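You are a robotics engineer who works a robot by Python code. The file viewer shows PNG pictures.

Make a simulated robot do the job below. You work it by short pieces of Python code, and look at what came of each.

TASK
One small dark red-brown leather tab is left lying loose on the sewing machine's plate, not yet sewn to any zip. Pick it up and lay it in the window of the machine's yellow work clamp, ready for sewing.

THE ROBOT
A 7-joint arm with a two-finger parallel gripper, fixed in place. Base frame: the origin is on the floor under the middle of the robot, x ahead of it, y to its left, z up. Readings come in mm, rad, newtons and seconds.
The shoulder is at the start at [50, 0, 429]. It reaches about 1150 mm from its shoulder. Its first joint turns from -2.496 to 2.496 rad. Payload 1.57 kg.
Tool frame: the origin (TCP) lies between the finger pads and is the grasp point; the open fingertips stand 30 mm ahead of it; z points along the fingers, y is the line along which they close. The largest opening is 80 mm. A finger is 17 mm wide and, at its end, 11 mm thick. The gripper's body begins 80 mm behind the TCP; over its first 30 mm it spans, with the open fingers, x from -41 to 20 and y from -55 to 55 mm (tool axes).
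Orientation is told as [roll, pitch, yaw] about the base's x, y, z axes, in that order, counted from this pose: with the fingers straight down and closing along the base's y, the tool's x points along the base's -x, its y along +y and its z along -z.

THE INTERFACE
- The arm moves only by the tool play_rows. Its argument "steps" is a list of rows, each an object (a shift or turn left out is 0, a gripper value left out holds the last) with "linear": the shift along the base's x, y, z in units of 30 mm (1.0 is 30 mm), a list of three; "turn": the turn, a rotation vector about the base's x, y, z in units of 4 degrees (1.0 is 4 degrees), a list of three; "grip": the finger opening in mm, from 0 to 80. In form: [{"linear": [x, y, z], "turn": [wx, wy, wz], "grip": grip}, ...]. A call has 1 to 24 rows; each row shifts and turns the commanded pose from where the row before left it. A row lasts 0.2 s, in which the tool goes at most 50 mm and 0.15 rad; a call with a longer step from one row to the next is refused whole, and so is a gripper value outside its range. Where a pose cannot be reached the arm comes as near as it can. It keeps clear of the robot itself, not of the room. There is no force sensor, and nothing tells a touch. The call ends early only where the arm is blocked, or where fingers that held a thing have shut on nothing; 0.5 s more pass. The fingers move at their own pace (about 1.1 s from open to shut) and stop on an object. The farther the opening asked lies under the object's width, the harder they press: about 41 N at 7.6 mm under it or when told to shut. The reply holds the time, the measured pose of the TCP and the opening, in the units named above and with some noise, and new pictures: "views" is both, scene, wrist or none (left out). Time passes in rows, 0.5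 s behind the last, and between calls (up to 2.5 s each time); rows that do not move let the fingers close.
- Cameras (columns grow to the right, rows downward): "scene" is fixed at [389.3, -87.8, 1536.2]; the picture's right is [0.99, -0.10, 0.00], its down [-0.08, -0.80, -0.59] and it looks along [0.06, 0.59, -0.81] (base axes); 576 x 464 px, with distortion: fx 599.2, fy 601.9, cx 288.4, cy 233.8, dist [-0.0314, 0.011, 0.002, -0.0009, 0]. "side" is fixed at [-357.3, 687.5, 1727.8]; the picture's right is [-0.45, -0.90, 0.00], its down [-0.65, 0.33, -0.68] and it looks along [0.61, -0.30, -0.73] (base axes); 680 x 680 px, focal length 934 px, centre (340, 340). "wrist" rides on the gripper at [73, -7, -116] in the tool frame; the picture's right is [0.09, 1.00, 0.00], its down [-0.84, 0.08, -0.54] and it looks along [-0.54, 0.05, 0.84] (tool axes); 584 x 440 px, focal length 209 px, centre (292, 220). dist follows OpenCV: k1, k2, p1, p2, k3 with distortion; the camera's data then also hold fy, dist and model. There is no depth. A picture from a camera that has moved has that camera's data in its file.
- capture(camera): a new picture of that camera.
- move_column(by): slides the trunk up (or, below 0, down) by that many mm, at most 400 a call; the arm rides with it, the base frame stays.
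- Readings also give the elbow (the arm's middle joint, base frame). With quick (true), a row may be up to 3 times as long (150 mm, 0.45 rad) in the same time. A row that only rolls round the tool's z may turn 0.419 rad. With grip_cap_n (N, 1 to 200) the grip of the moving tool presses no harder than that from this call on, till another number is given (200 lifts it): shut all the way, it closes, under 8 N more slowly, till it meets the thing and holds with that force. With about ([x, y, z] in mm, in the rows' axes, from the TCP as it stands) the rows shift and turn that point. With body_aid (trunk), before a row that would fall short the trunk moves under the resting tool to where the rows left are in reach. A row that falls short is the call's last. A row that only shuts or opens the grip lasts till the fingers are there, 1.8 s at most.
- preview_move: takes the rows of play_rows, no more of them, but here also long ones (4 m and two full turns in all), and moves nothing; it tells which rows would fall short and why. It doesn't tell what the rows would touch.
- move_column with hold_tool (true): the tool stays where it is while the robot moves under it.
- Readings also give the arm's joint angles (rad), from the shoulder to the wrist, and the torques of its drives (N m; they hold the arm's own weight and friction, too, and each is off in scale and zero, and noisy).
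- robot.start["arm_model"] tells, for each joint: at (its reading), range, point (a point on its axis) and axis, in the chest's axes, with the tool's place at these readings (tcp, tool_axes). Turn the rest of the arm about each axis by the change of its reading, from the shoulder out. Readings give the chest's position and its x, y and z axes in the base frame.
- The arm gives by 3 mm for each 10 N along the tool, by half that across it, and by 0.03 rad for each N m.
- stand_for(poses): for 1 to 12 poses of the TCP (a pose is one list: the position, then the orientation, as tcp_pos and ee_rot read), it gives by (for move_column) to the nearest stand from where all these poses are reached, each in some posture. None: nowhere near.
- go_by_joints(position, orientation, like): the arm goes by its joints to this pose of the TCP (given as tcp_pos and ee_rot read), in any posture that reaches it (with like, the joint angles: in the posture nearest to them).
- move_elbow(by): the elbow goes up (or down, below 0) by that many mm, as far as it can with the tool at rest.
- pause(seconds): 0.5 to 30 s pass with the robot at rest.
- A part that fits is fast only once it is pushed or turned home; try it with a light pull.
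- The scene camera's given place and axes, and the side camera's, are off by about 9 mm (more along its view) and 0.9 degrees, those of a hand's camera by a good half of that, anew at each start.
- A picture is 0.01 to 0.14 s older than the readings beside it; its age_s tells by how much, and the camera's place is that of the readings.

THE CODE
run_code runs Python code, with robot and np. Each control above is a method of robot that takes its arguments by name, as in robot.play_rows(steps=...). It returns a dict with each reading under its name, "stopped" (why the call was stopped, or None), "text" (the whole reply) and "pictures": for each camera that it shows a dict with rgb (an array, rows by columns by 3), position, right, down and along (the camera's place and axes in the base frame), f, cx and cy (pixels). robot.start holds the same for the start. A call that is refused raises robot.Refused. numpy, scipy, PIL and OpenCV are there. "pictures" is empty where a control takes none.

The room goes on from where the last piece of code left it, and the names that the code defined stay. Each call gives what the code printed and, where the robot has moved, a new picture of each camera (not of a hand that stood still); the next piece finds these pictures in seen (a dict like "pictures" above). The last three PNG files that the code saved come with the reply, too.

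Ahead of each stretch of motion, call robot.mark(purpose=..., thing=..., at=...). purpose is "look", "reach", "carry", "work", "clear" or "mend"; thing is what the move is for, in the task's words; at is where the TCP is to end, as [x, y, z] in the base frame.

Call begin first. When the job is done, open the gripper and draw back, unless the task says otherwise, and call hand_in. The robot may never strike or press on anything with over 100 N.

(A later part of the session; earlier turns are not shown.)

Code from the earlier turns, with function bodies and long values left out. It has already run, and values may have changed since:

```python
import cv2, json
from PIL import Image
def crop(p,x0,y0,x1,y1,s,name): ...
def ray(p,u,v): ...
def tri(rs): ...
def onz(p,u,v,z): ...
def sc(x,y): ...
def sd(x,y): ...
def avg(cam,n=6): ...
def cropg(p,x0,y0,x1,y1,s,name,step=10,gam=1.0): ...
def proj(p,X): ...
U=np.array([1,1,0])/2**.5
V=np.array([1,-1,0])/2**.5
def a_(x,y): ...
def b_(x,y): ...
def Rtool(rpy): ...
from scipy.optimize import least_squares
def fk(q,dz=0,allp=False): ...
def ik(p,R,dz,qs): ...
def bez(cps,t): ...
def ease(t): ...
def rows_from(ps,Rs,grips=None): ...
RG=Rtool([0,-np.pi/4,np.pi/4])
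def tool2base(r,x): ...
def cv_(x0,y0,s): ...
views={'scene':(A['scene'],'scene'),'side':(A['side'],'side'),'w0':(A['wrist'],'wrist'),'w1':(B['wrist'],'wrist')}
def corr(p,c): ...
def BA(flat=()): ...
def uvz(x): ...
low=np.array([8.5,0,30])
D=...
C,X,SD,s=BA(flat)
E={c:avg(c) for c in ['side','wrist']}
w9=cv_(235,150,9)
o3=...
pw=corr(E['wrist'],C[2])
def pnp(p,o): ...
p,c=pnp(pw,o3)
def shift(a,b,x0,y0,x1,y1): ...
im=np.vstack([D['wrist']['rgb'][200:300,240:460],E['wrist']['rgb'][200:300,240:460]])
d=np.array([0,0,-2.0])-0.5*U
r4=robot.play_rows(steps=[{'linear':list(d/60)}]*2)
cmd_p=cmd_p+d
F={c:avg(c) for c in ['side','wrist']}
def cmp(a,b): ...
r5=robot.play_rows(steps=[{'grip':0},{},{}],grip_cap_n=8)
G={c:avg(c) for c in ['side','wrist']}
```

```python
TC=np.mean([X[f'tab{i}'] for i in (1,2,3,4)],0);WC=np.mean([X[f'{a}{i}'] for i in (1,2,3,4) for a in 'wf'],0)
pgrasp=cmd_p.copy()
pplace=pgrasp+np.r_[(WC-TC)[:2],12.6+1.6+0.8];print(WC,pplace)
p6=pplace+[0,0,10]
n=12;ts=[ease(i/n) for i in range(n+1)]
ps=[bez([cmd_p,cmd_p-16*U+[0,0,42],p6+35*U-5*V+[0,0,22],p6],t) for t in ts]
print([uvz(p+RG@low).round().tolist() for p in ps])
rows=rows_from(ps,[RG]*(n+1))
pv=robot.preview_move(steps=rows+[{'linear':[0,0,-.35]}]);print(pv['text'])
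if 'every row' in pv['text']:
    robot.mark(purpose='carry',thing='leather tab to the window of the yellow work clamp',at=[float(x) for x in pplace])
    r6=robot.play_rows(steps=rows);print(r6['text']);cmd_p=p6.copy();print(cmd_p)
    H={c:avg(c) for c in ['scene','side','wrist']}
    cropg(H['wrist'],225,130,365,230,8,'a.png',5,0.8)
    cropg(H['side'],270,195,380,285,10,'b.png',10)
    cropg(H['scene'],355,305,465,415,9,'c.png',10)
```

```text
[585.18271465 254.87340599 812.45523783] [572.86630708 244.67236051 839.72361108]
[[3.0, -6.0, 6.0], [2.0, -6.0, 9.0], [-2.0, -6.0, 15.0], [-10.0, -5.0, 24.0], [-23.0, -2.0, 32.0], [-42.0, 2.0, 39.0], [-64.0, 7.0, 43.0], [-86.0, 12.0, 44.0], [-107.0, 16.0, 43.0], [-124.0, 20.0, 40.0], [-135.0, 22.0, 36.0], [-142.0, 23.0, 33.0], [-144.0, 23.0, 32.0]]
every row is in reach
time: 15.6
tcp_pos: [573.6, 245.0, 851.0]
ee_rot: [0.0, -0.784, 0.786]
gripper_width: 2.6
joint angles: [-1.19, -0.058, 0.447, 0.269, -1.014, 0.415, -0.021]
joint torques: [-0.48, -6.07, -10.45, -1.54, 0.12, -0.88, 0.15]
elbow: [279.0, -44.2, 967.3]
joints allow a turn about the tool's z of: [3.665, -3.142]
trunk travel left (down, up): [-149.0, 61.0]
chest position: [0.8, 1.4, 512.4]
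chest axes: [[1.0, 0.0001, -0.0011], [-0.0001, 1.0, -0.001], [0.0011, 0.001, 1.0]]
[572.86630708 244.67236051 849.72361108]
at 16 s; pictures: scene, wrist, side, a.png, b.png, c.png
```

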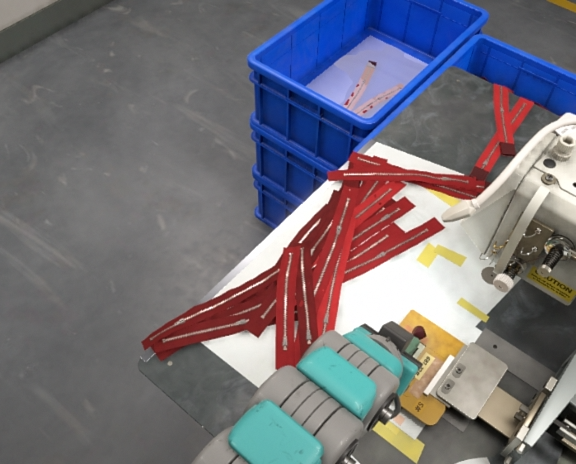

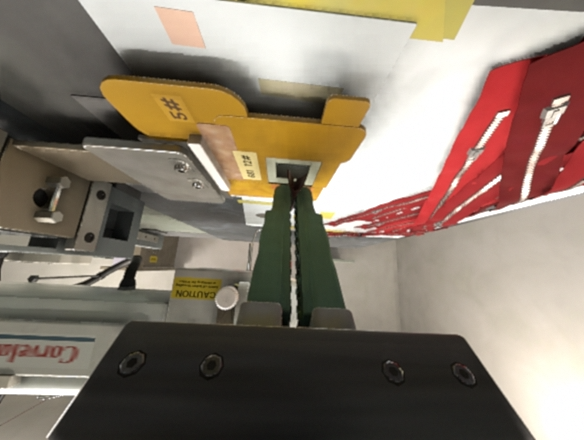

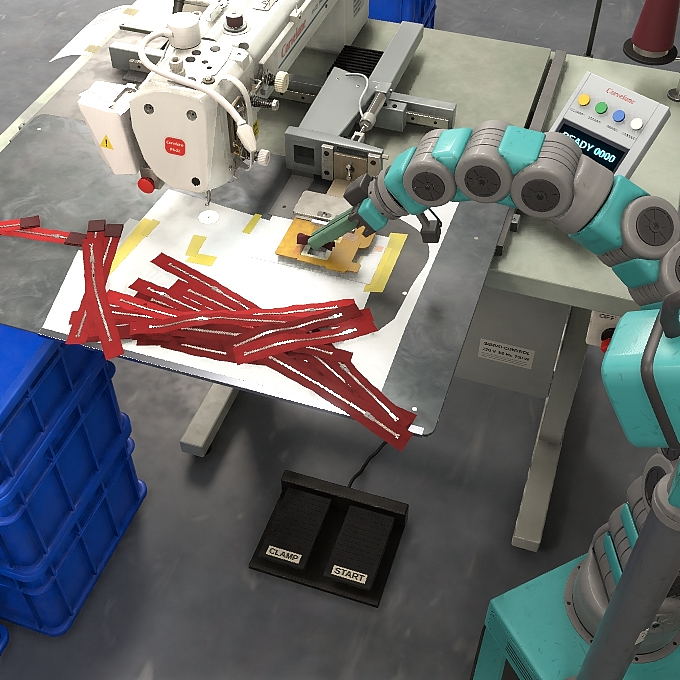

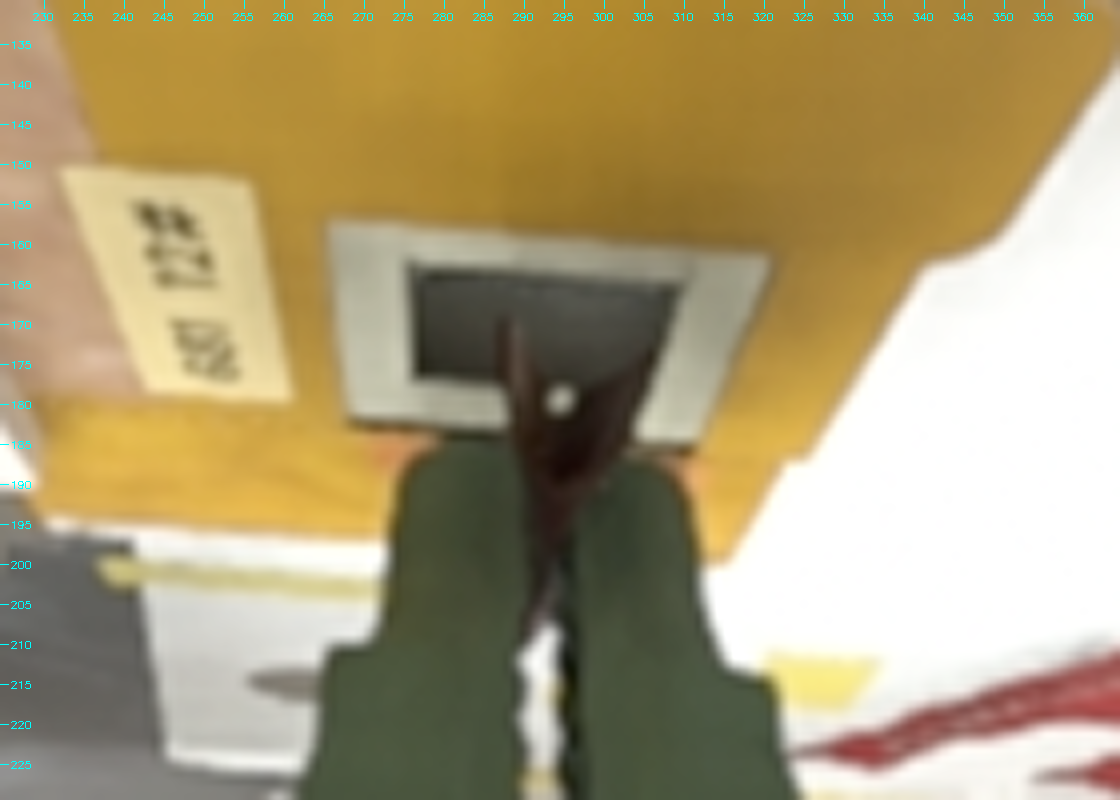

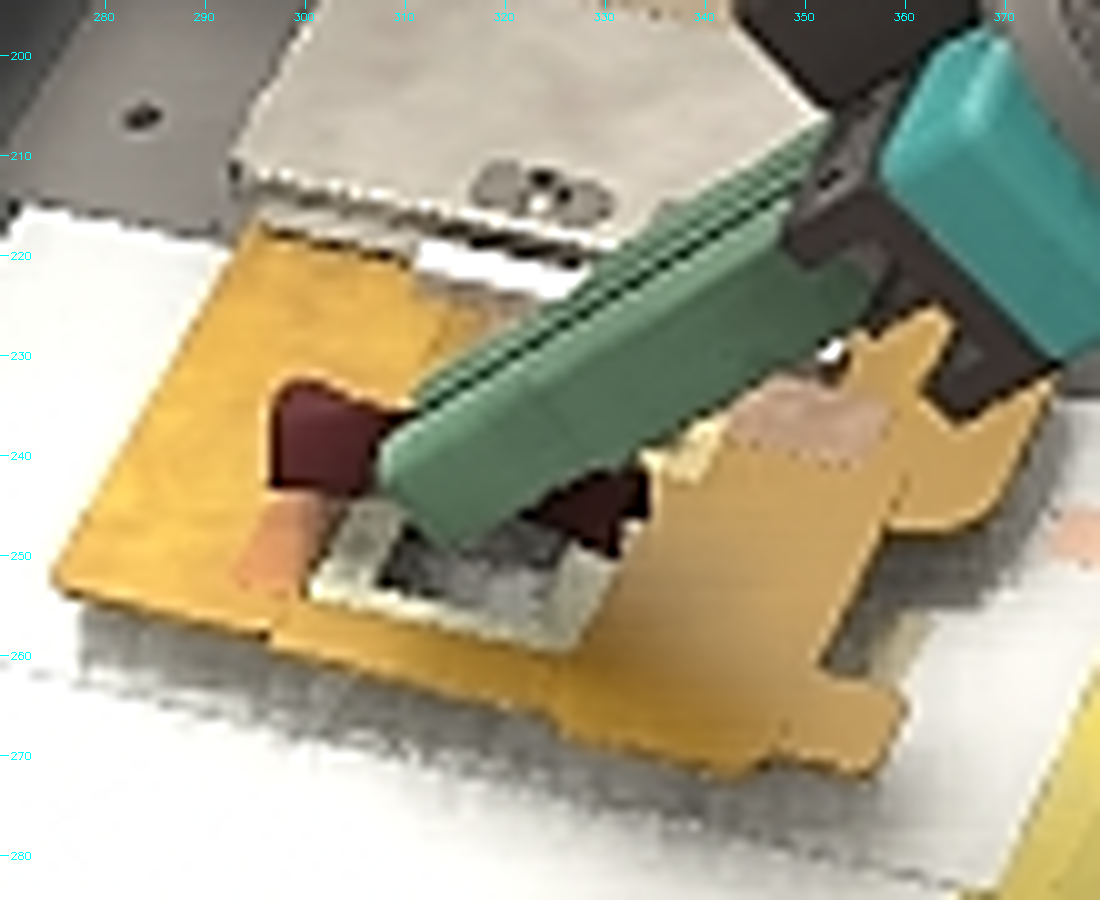

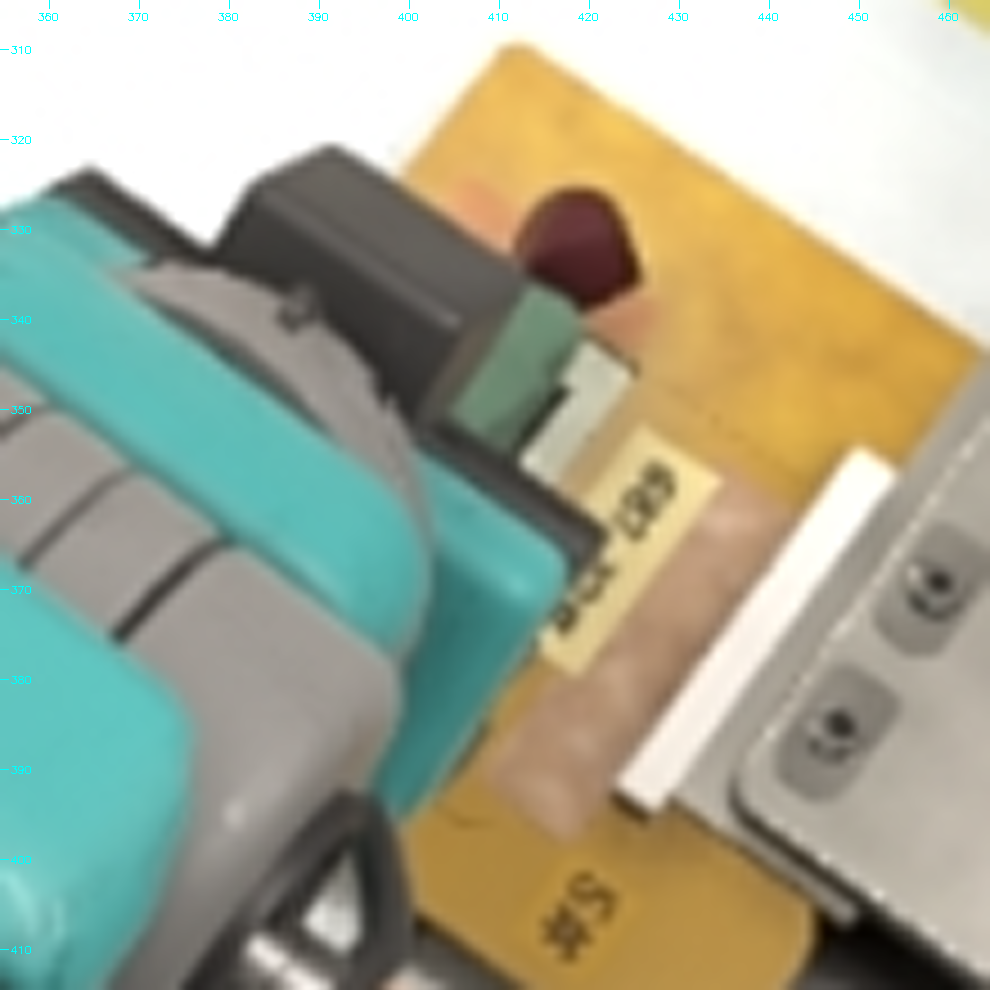

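```python
w8=cv_(225,130,8)
o6={'f3':w8(326,218),'f4':w8(776,255),'f2':w8(348,417),'f1':w8(699,444),'w3':w8(405,252),'w4':w8(692,274),'w2':w8(416,379),'l1':w8(294,404),'l2':w8(146,394),'l3':w8(58,165),'l4':w8(251,180),'tc':w8(96,556),'pc':w8(132,541),'y1':w8(884,660),'y3':w8(765,651),'pink':(181,28)}
views['w6']=(H['wrist'],'wrist')
p,c=pnp(corr(H['wrist'],C[2]),o6);print(c.round(2))
for k,uv in o6.items(): print(k,(proj(p,X[k])[0]-uv).round(1))
def tipmid(p,gap=42.6):
    o,d1=ray(p,262.9,184);o,d2=ray(p,322.3,188.8)
    d1=d1/(d1@RG[:,2]);d2=d2/(d2@RG[:,2]);k=gap/np.linalg.norm(d1-d2)
    return uvz(o+k*(d1+d2)/2)
o4={'tab1':w9(665,457),'tab2':w9(355,434),'tab3':w9(328,149),'tab4':w9(783,186),'y1':w9(1055,343),'y3':w9(781,320),'y4':w9(343,488),'y5':w9(325,425),'ta':(222.9,169.8),'tb':(219,159.9),'tc':(127.8,151.8),'td':(141,161.4)}
pF,c=pnp(corr(F['wrist'],C[2]),o4)
print('at grasp',tipmid(pF).round(1),'tab',uvz(TC).round(1));print('now',tipmid(p).round(1),'win',uvz(WC).round(1))
cropg(H['wrist'],80,40,400,220,3.5,'a.png',20,0.7)
```

```text
[ 0.07  1.15 -0.86  0.23 -0.01  0.28]
f3 [0.6 0.3]
f4 [-0.1 -0.6]
f2 [ 0.  -0.1]
f1 [-0.  -0.2]
w3 [0.4 1.1]
w4 [-0.8  0.7]
w2 [-0.6  0.2]
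l1 [-0.3 -0.2]
l2 [-0.1 -0. ]
l3 [0.3 0.2]
l4 [-0.2 -0.2]
tc [-0.   0.3]
pc [ 0.4 -1. ]
y1 [ 0.1 -0.1]
y3 [ 0.3 -0.1]
pink [ 0.1 -0.4]
at grasp [ 2.7 -4.2  9.4] tab [ 3.3 -4.8  9.3]
now [-143.1   23.3   32.5] win [-143.1   24.6   21.5]
at 16 s; pictures: a.png
```

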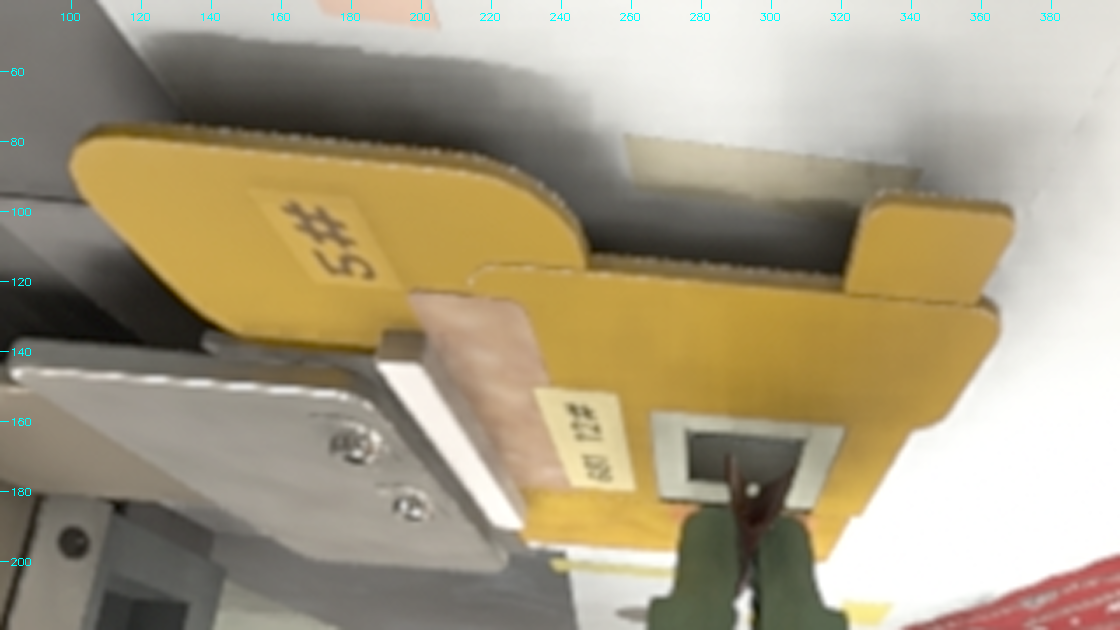

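```python
p7=cmd_p+1.2*V-0.5*U+[0,0,-8]
n=4;ts=[ease(i/n) for i in range(n+1)]
rows=rows_from([bez([cmd_p,p7],t) for t in ts],[RG]*(n+1))
robot.mark(purpose='carry',thing='leather tab into the window of the yellow work clamp',at=[float(x) for x in p7])
r7=robot.play_rows(steps=rows+[{'grip':38}]);print(r7['text']);cmd_p=p7.copy();print(cmd_p)
I={c:avg(c) for c in ['scene','side','wrist']}
cropg(I['wrist'],225,130,365,230,8,'a.png',5,0.8)
cropg(I['side'],270,195,380,285,10,'b.png',10)
```

```text
time: 17.2
tcp_pos: [574.5, 242.4, 842.0]
ee_rot: [0.001, -0.784, 0.786]
gripper_width: 37.7
joint angles: [-1.169, -0.059, 0.456, 0.278, -1.023, 0.408, -0.016]
joint torques: [-0.15, -6.55, -10.01, -2.93, 0.08, -0.63, 0.14]
elbow: [278.2, -46.9, 963.4]
joints allow a turn about the tool's z of: [3.665, -3.142]
trunk travel left (down, up): [-149.0, 61.0]
chest position: [0.8, 1.4, 512.4]
chest axes: [[1.0, 0.0, -0.0011], [0.0, 1.0, -0.001], [0.0011, 0.001, 1.0]]
[573.36128183 243.47027898 841.72361108]
at 17 s; pictures: scene, wrist, side, a.png, b.png
```

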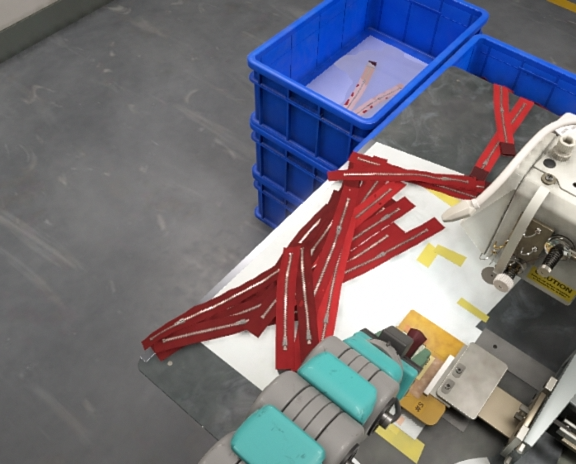

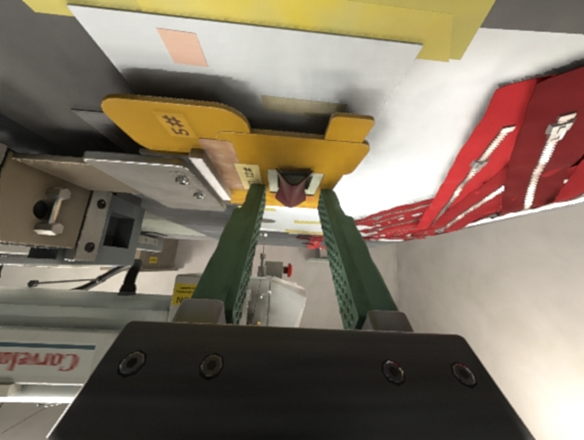

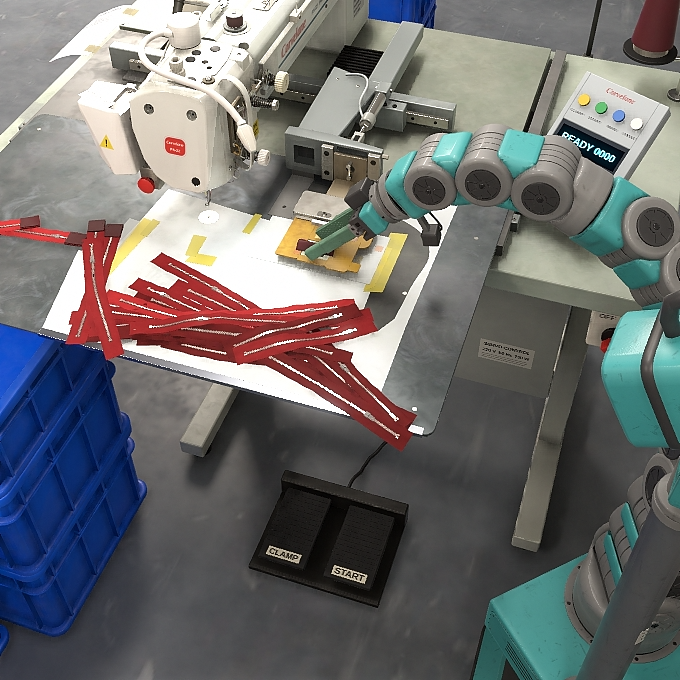

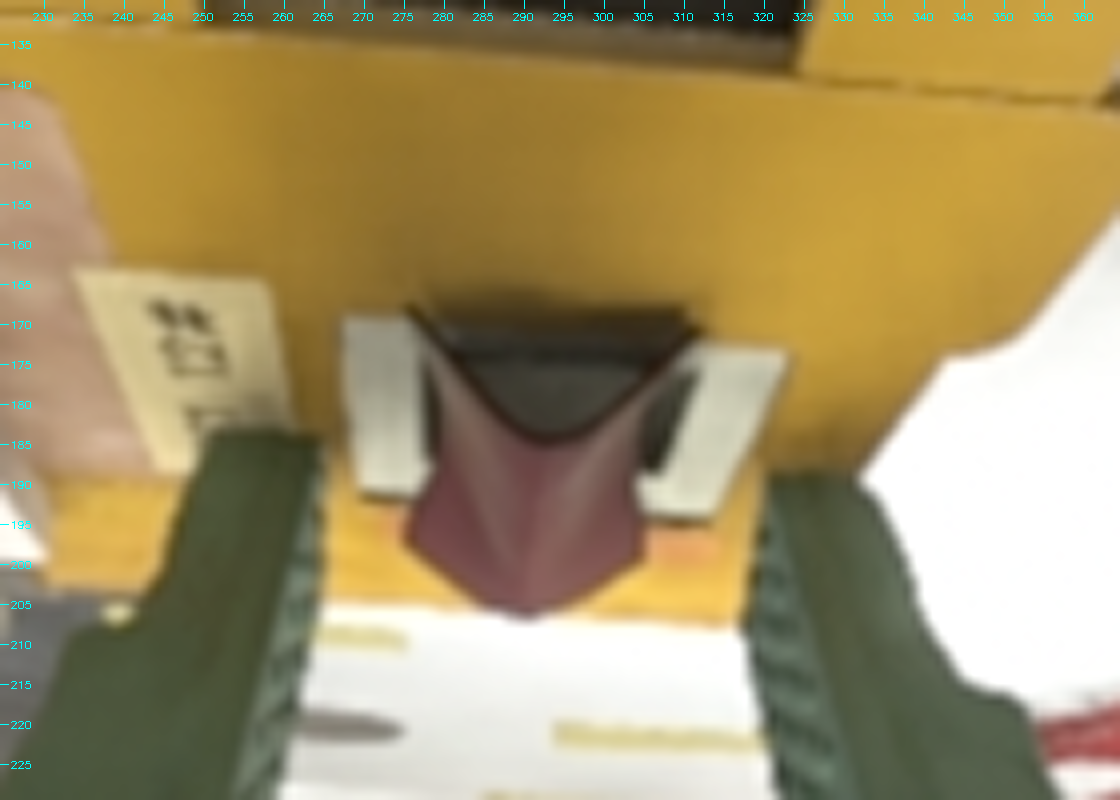

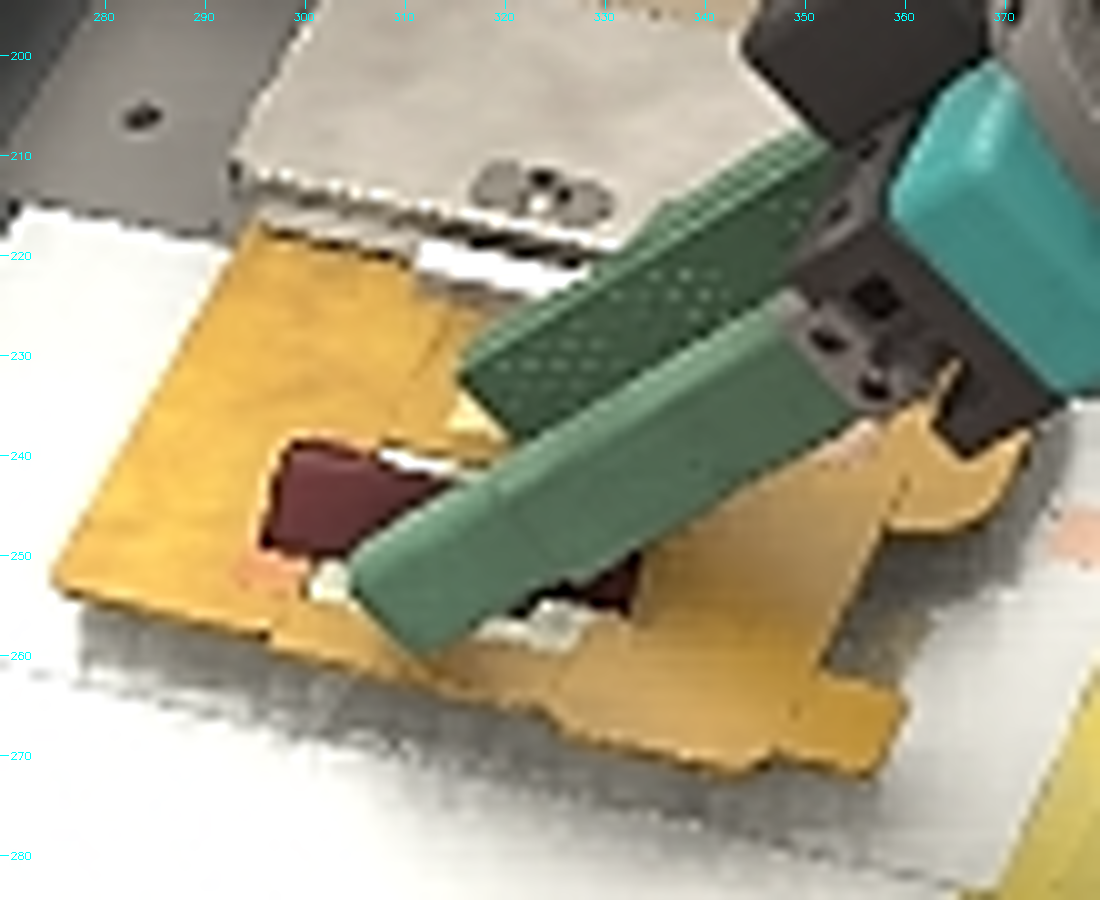

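```python
J0=avg('wrist',3)
r8=robot.pause(seconds=1.5);print(r8['time'])
J={c:avg(c) for c in ['scene','side','wrist']}
im=np.hstack([q['rgb'][160:215,265:325] for q in (I['wrist'],J0,J['wrist'])])
Image.fromarray(cv2.resize(im,None,fx=7,fy=7,interpolation=cv2.INTER_CUBIC)).save('a.png')
cropg(J['scene'],355,305,465,415,9,'c.png',10)
```

```text
18.7
at 19 s; pictures: scene, wrist, side, a.png, c.png
```

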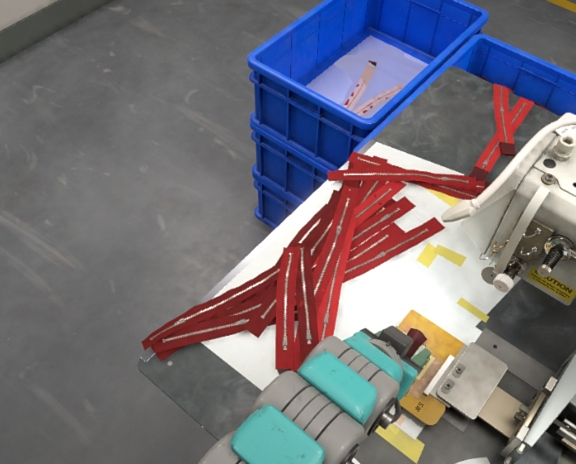

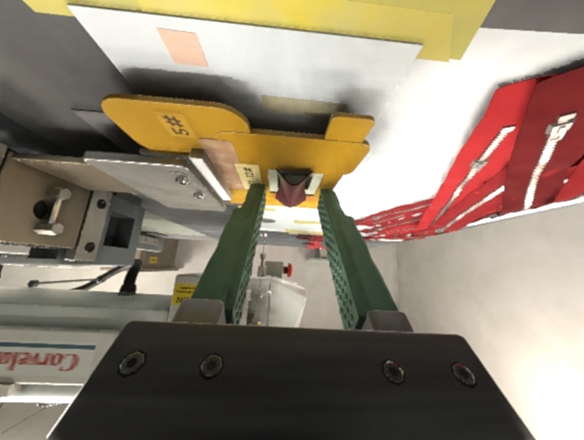

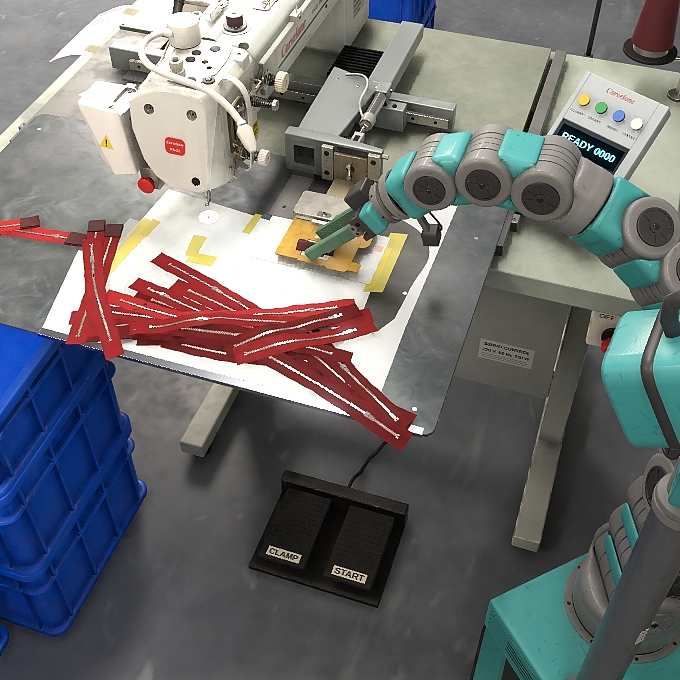

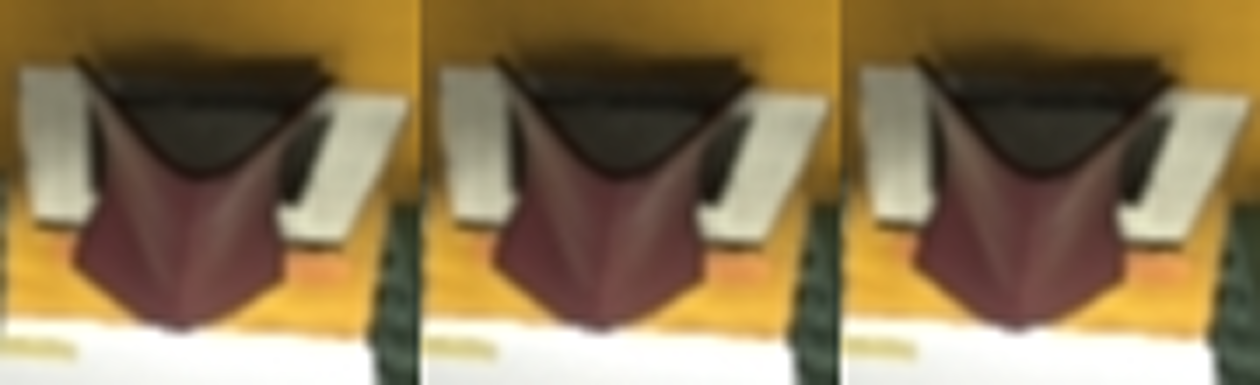

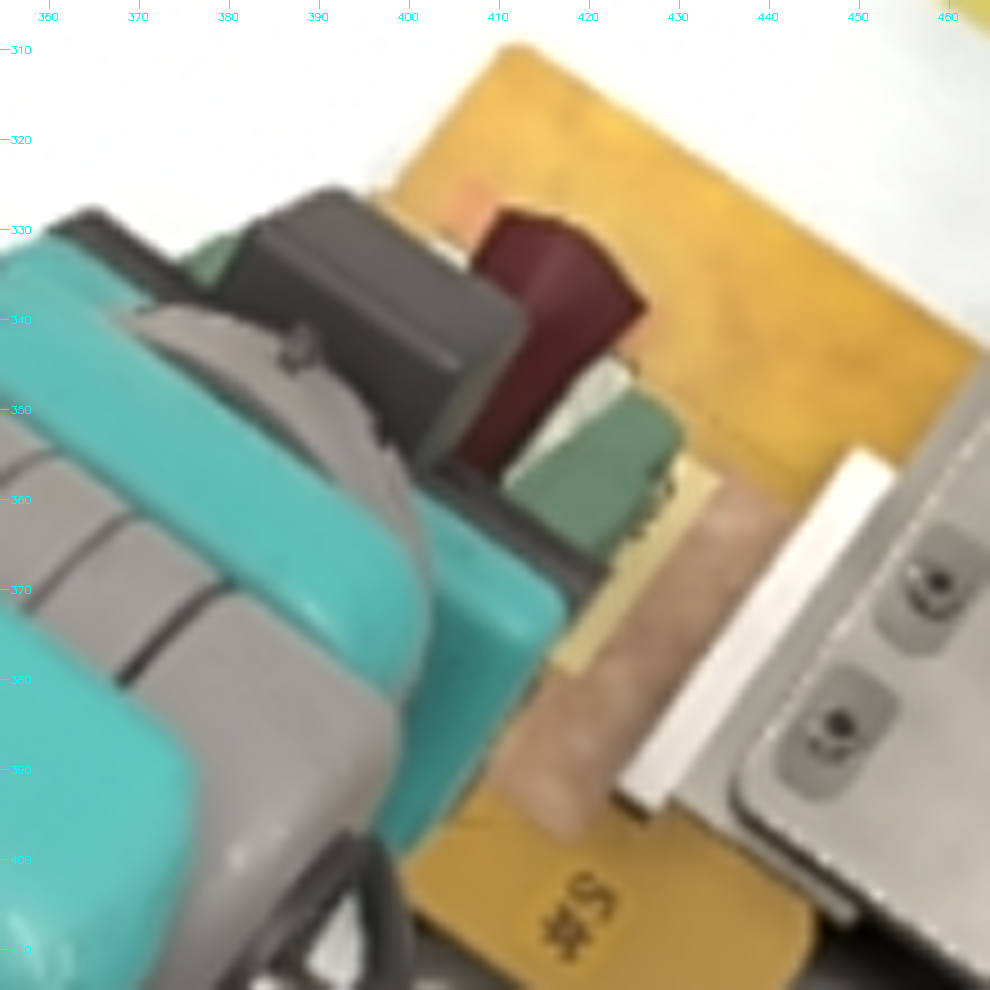

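```python
p8=cmd_p+[0,0,-1.3]
robot.mark(purpose='work',thing='press the leather tab flat in the clamp window',at=[float(x) for x in p8])
z=lambda d,**k:dict(linear=[0,0,d/30],**k)
rows=[z(6),z(7),z(2),{'grip':0},z(-3),z(-5),z(-4),z(-2.8),z(-1.5)]
r9=robot.play_rows(steps=rows);print(r9['text']);cmd_p=p8.copy();print(cmd_p)
K={c:avg(c) for c in ['scene','side','wrist']}
cropg(K['wrist'],225,130,365,230,8,'a.png',5,0.8)
cropg(K['side'],270,195,380,285,10,'b.png',10)
cropg(K['scene'],355,305,465,415,9,'c.png',10)
```

```text
time: 23.0
tcp_pos: [573.5, 243.1, 840.8]
ee_rot: [0.004, -0.781, 0.783]
gripper_width: 0.0
joint angles: [-1.161, -0.056, 0.452, 0.278, -1.007, 0.408, -0.021]
joint torques: [-0.43, -6.39, -10.11, -2.55, 0.03, -0.59, 0.13]
elbow: [279.4, -46.2, 960.7]
joints allow a turn about the tool's z of: [3.665, -3.142]
trunk travel left (down, up): [-149.0, 61.0]
chest position: [0.8, 1.4, 512.4]
chest axes: [[1.0, 0.0, -0.0011], [0.0, 1.0, -0.001], [0.0011, 0.001, 1.0]]
[573.36128183 243.47027898 840.42361108]
at 23 s; pictures: scene, wrist, side, a.png, b.png, c.png
```

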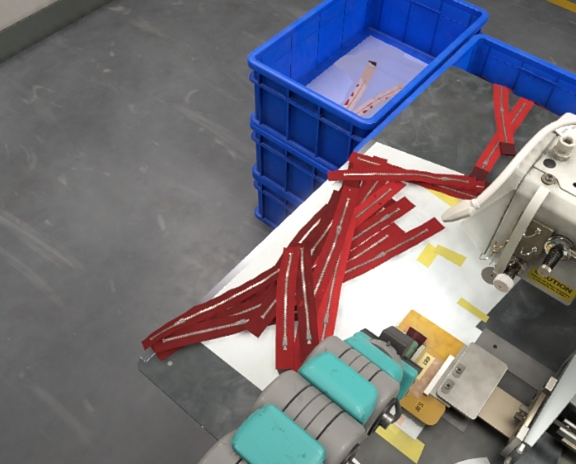

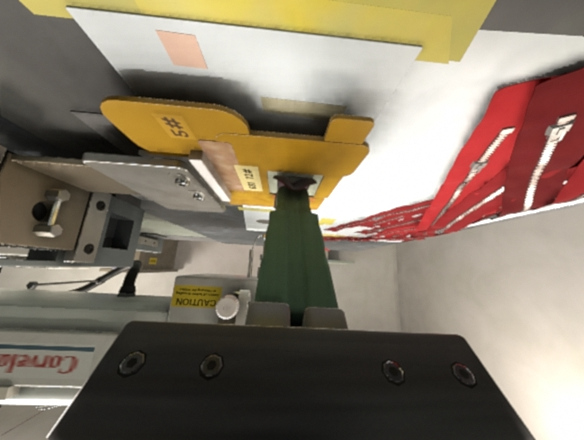

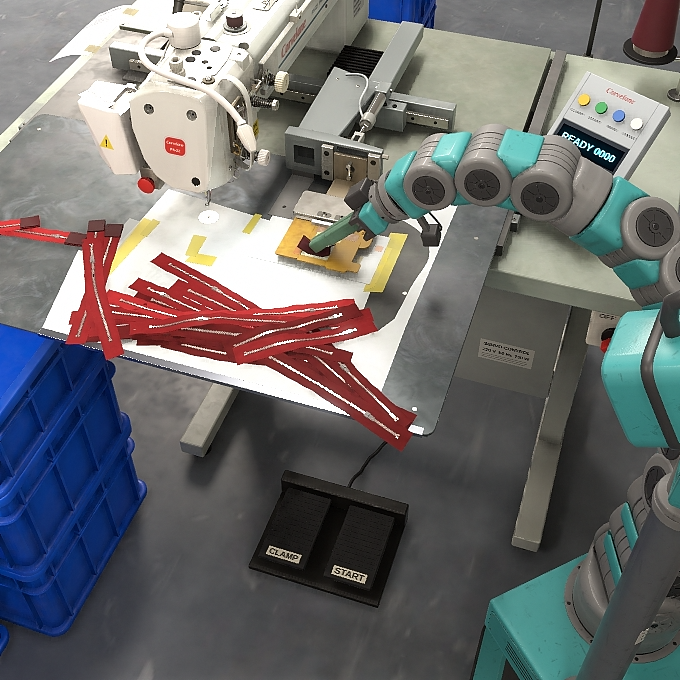

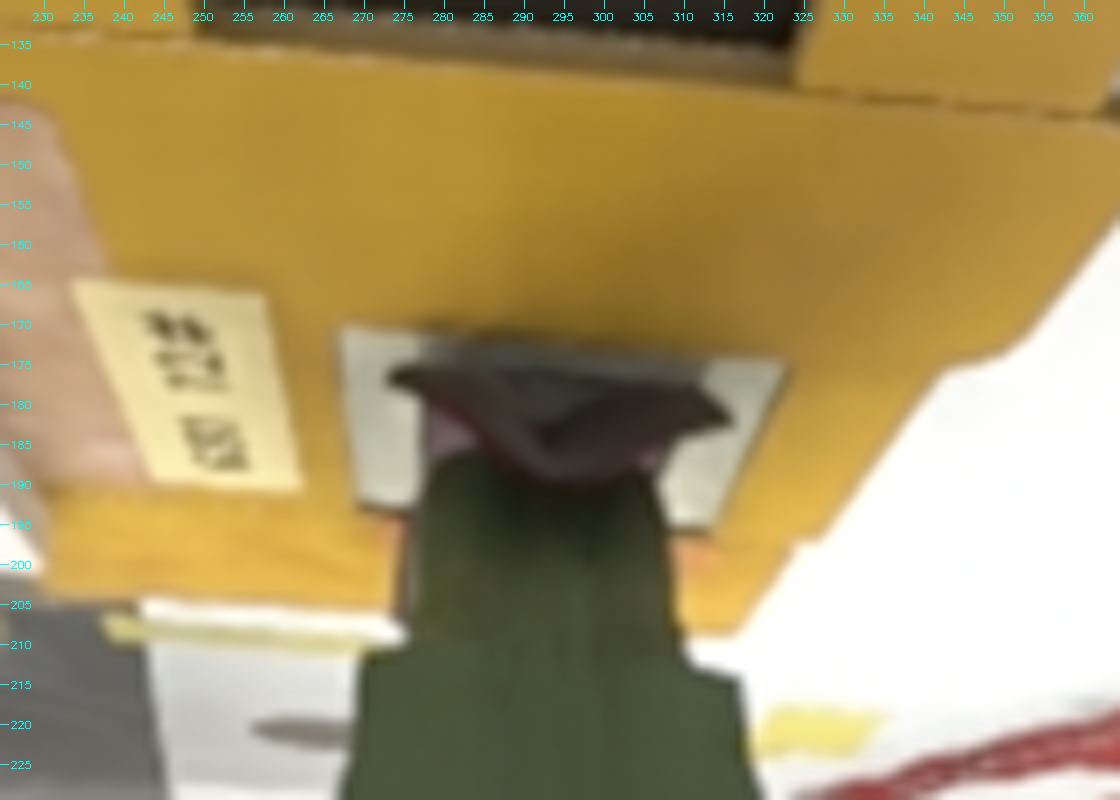

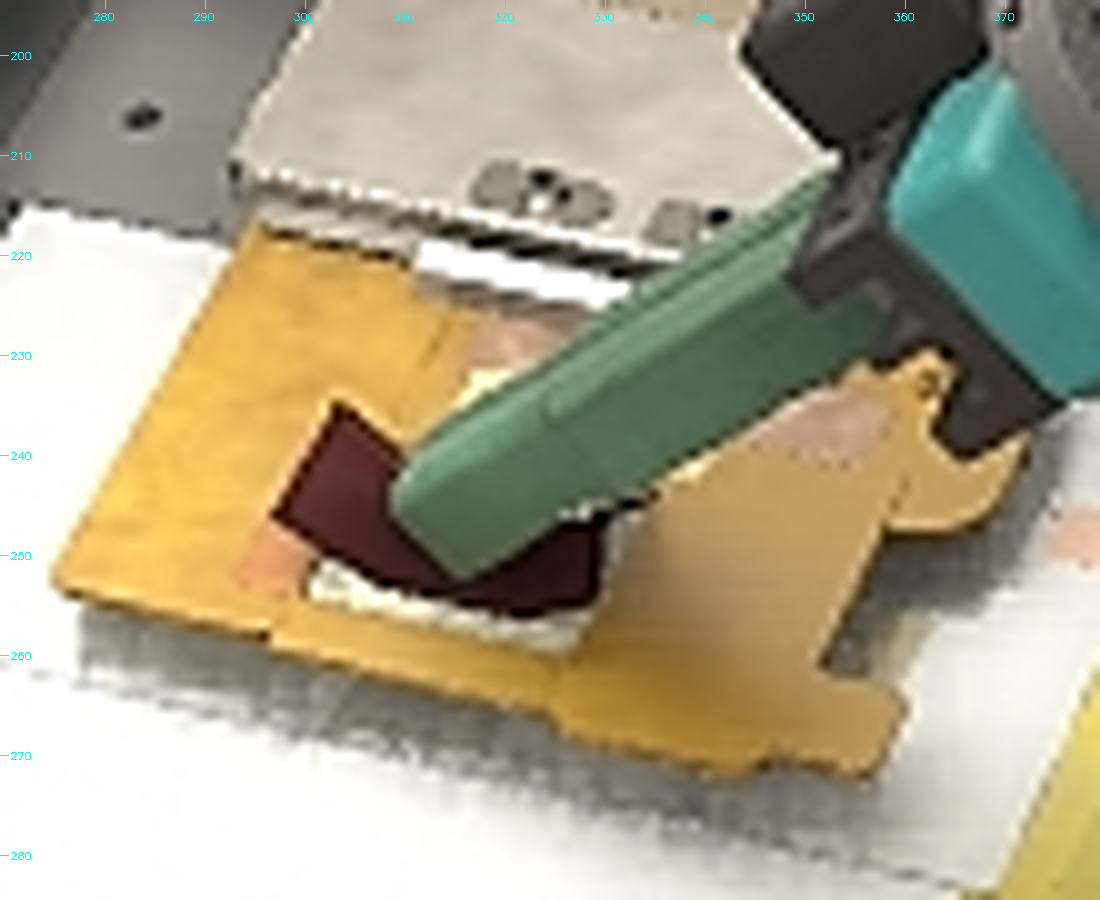

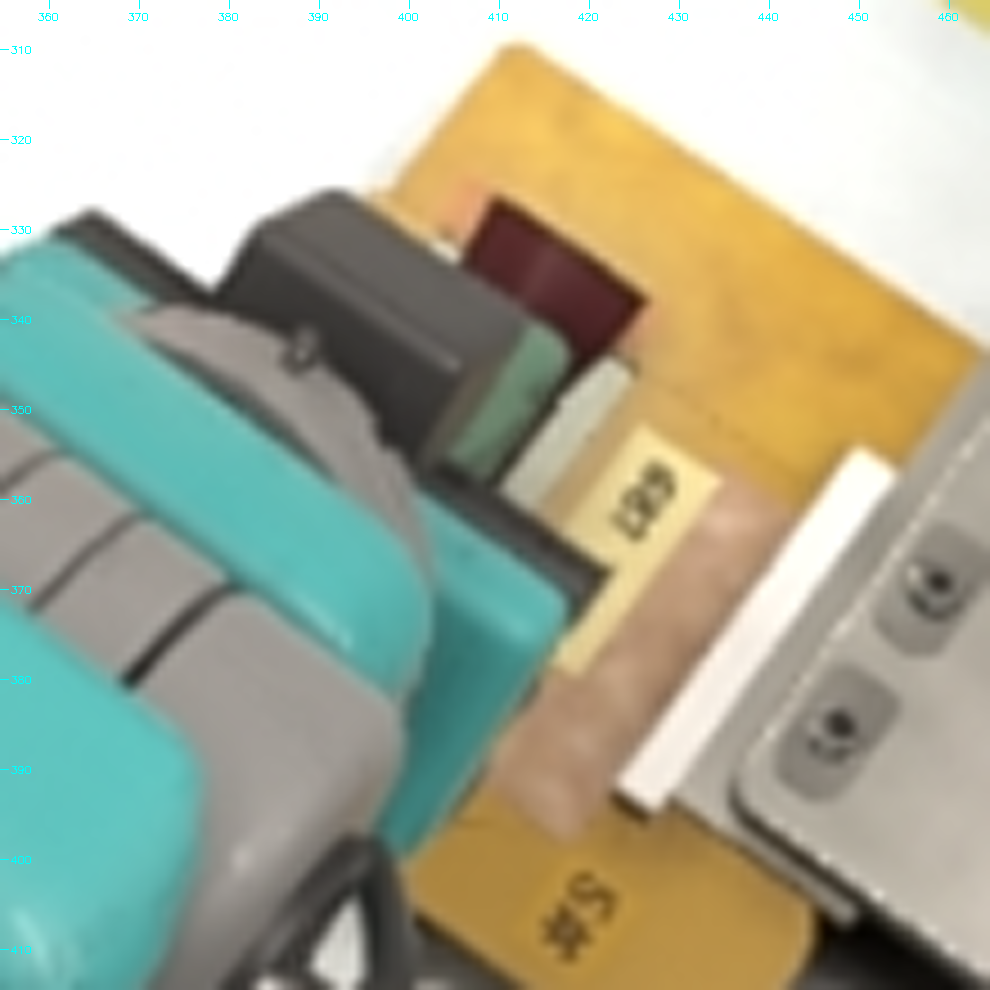

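```python
p10=cmd_p-22*U+[0,0,32]
n=6;ts=[ease(i/n) for i in range(n+1)]
rows=rows_from([bez([cmd_p,cmd_p+[0,0,16],p10],t) for t in ts],[RG]*(n+1))
robot.mark(purpose='clear',thing='leather tab',at=[float(x) for x in p10])
r10=robot.play_rows(steps=rows);print(r10['text']);cmd_p=p10.copy();print(cmd_p)
L={c:avg(c) for c in ['scene','side','wrist']}
cropg(L['wrist'],225,115,365,215,8,'a.png',5,0.8)
cropg(L['side'],270,195,380,285,10,'b.png',10)
cropg(L['scene'],355,305,465,415,9,'c.png',10)
```

```text
time: 24.7
tcp_pos: [558.2, 226.2, 872.8]
ee_rot: [0.003, -0.781, 0.784]
gripper_width: 0.0
joint angles: [-1.189, -0.068, 0.422, 0.262, -0.974, 0.438, -0.04]
joint torques: [-0.45, -6.09, -9.85, -2.61, 0.09, -0.78, 0.1]
elbow: [262.0, -59.8, 977.7]
joints allow a turn about the tool's z of: [3.665, -3.142]
trunk travel left (down, up): [-149.0, 61.0]
chest position: [0.7, 1.4, 512.4]
chest axes: [[1.0, 0.0, -0.0011], [0.0, 1.0, -0.001], [0.0011, 0.001, 1.0]]
[557.80493264 227.9139298  872.42361108]
at 25 s; pictures: scene, wrist, side, a.png, b.png, c.png
```

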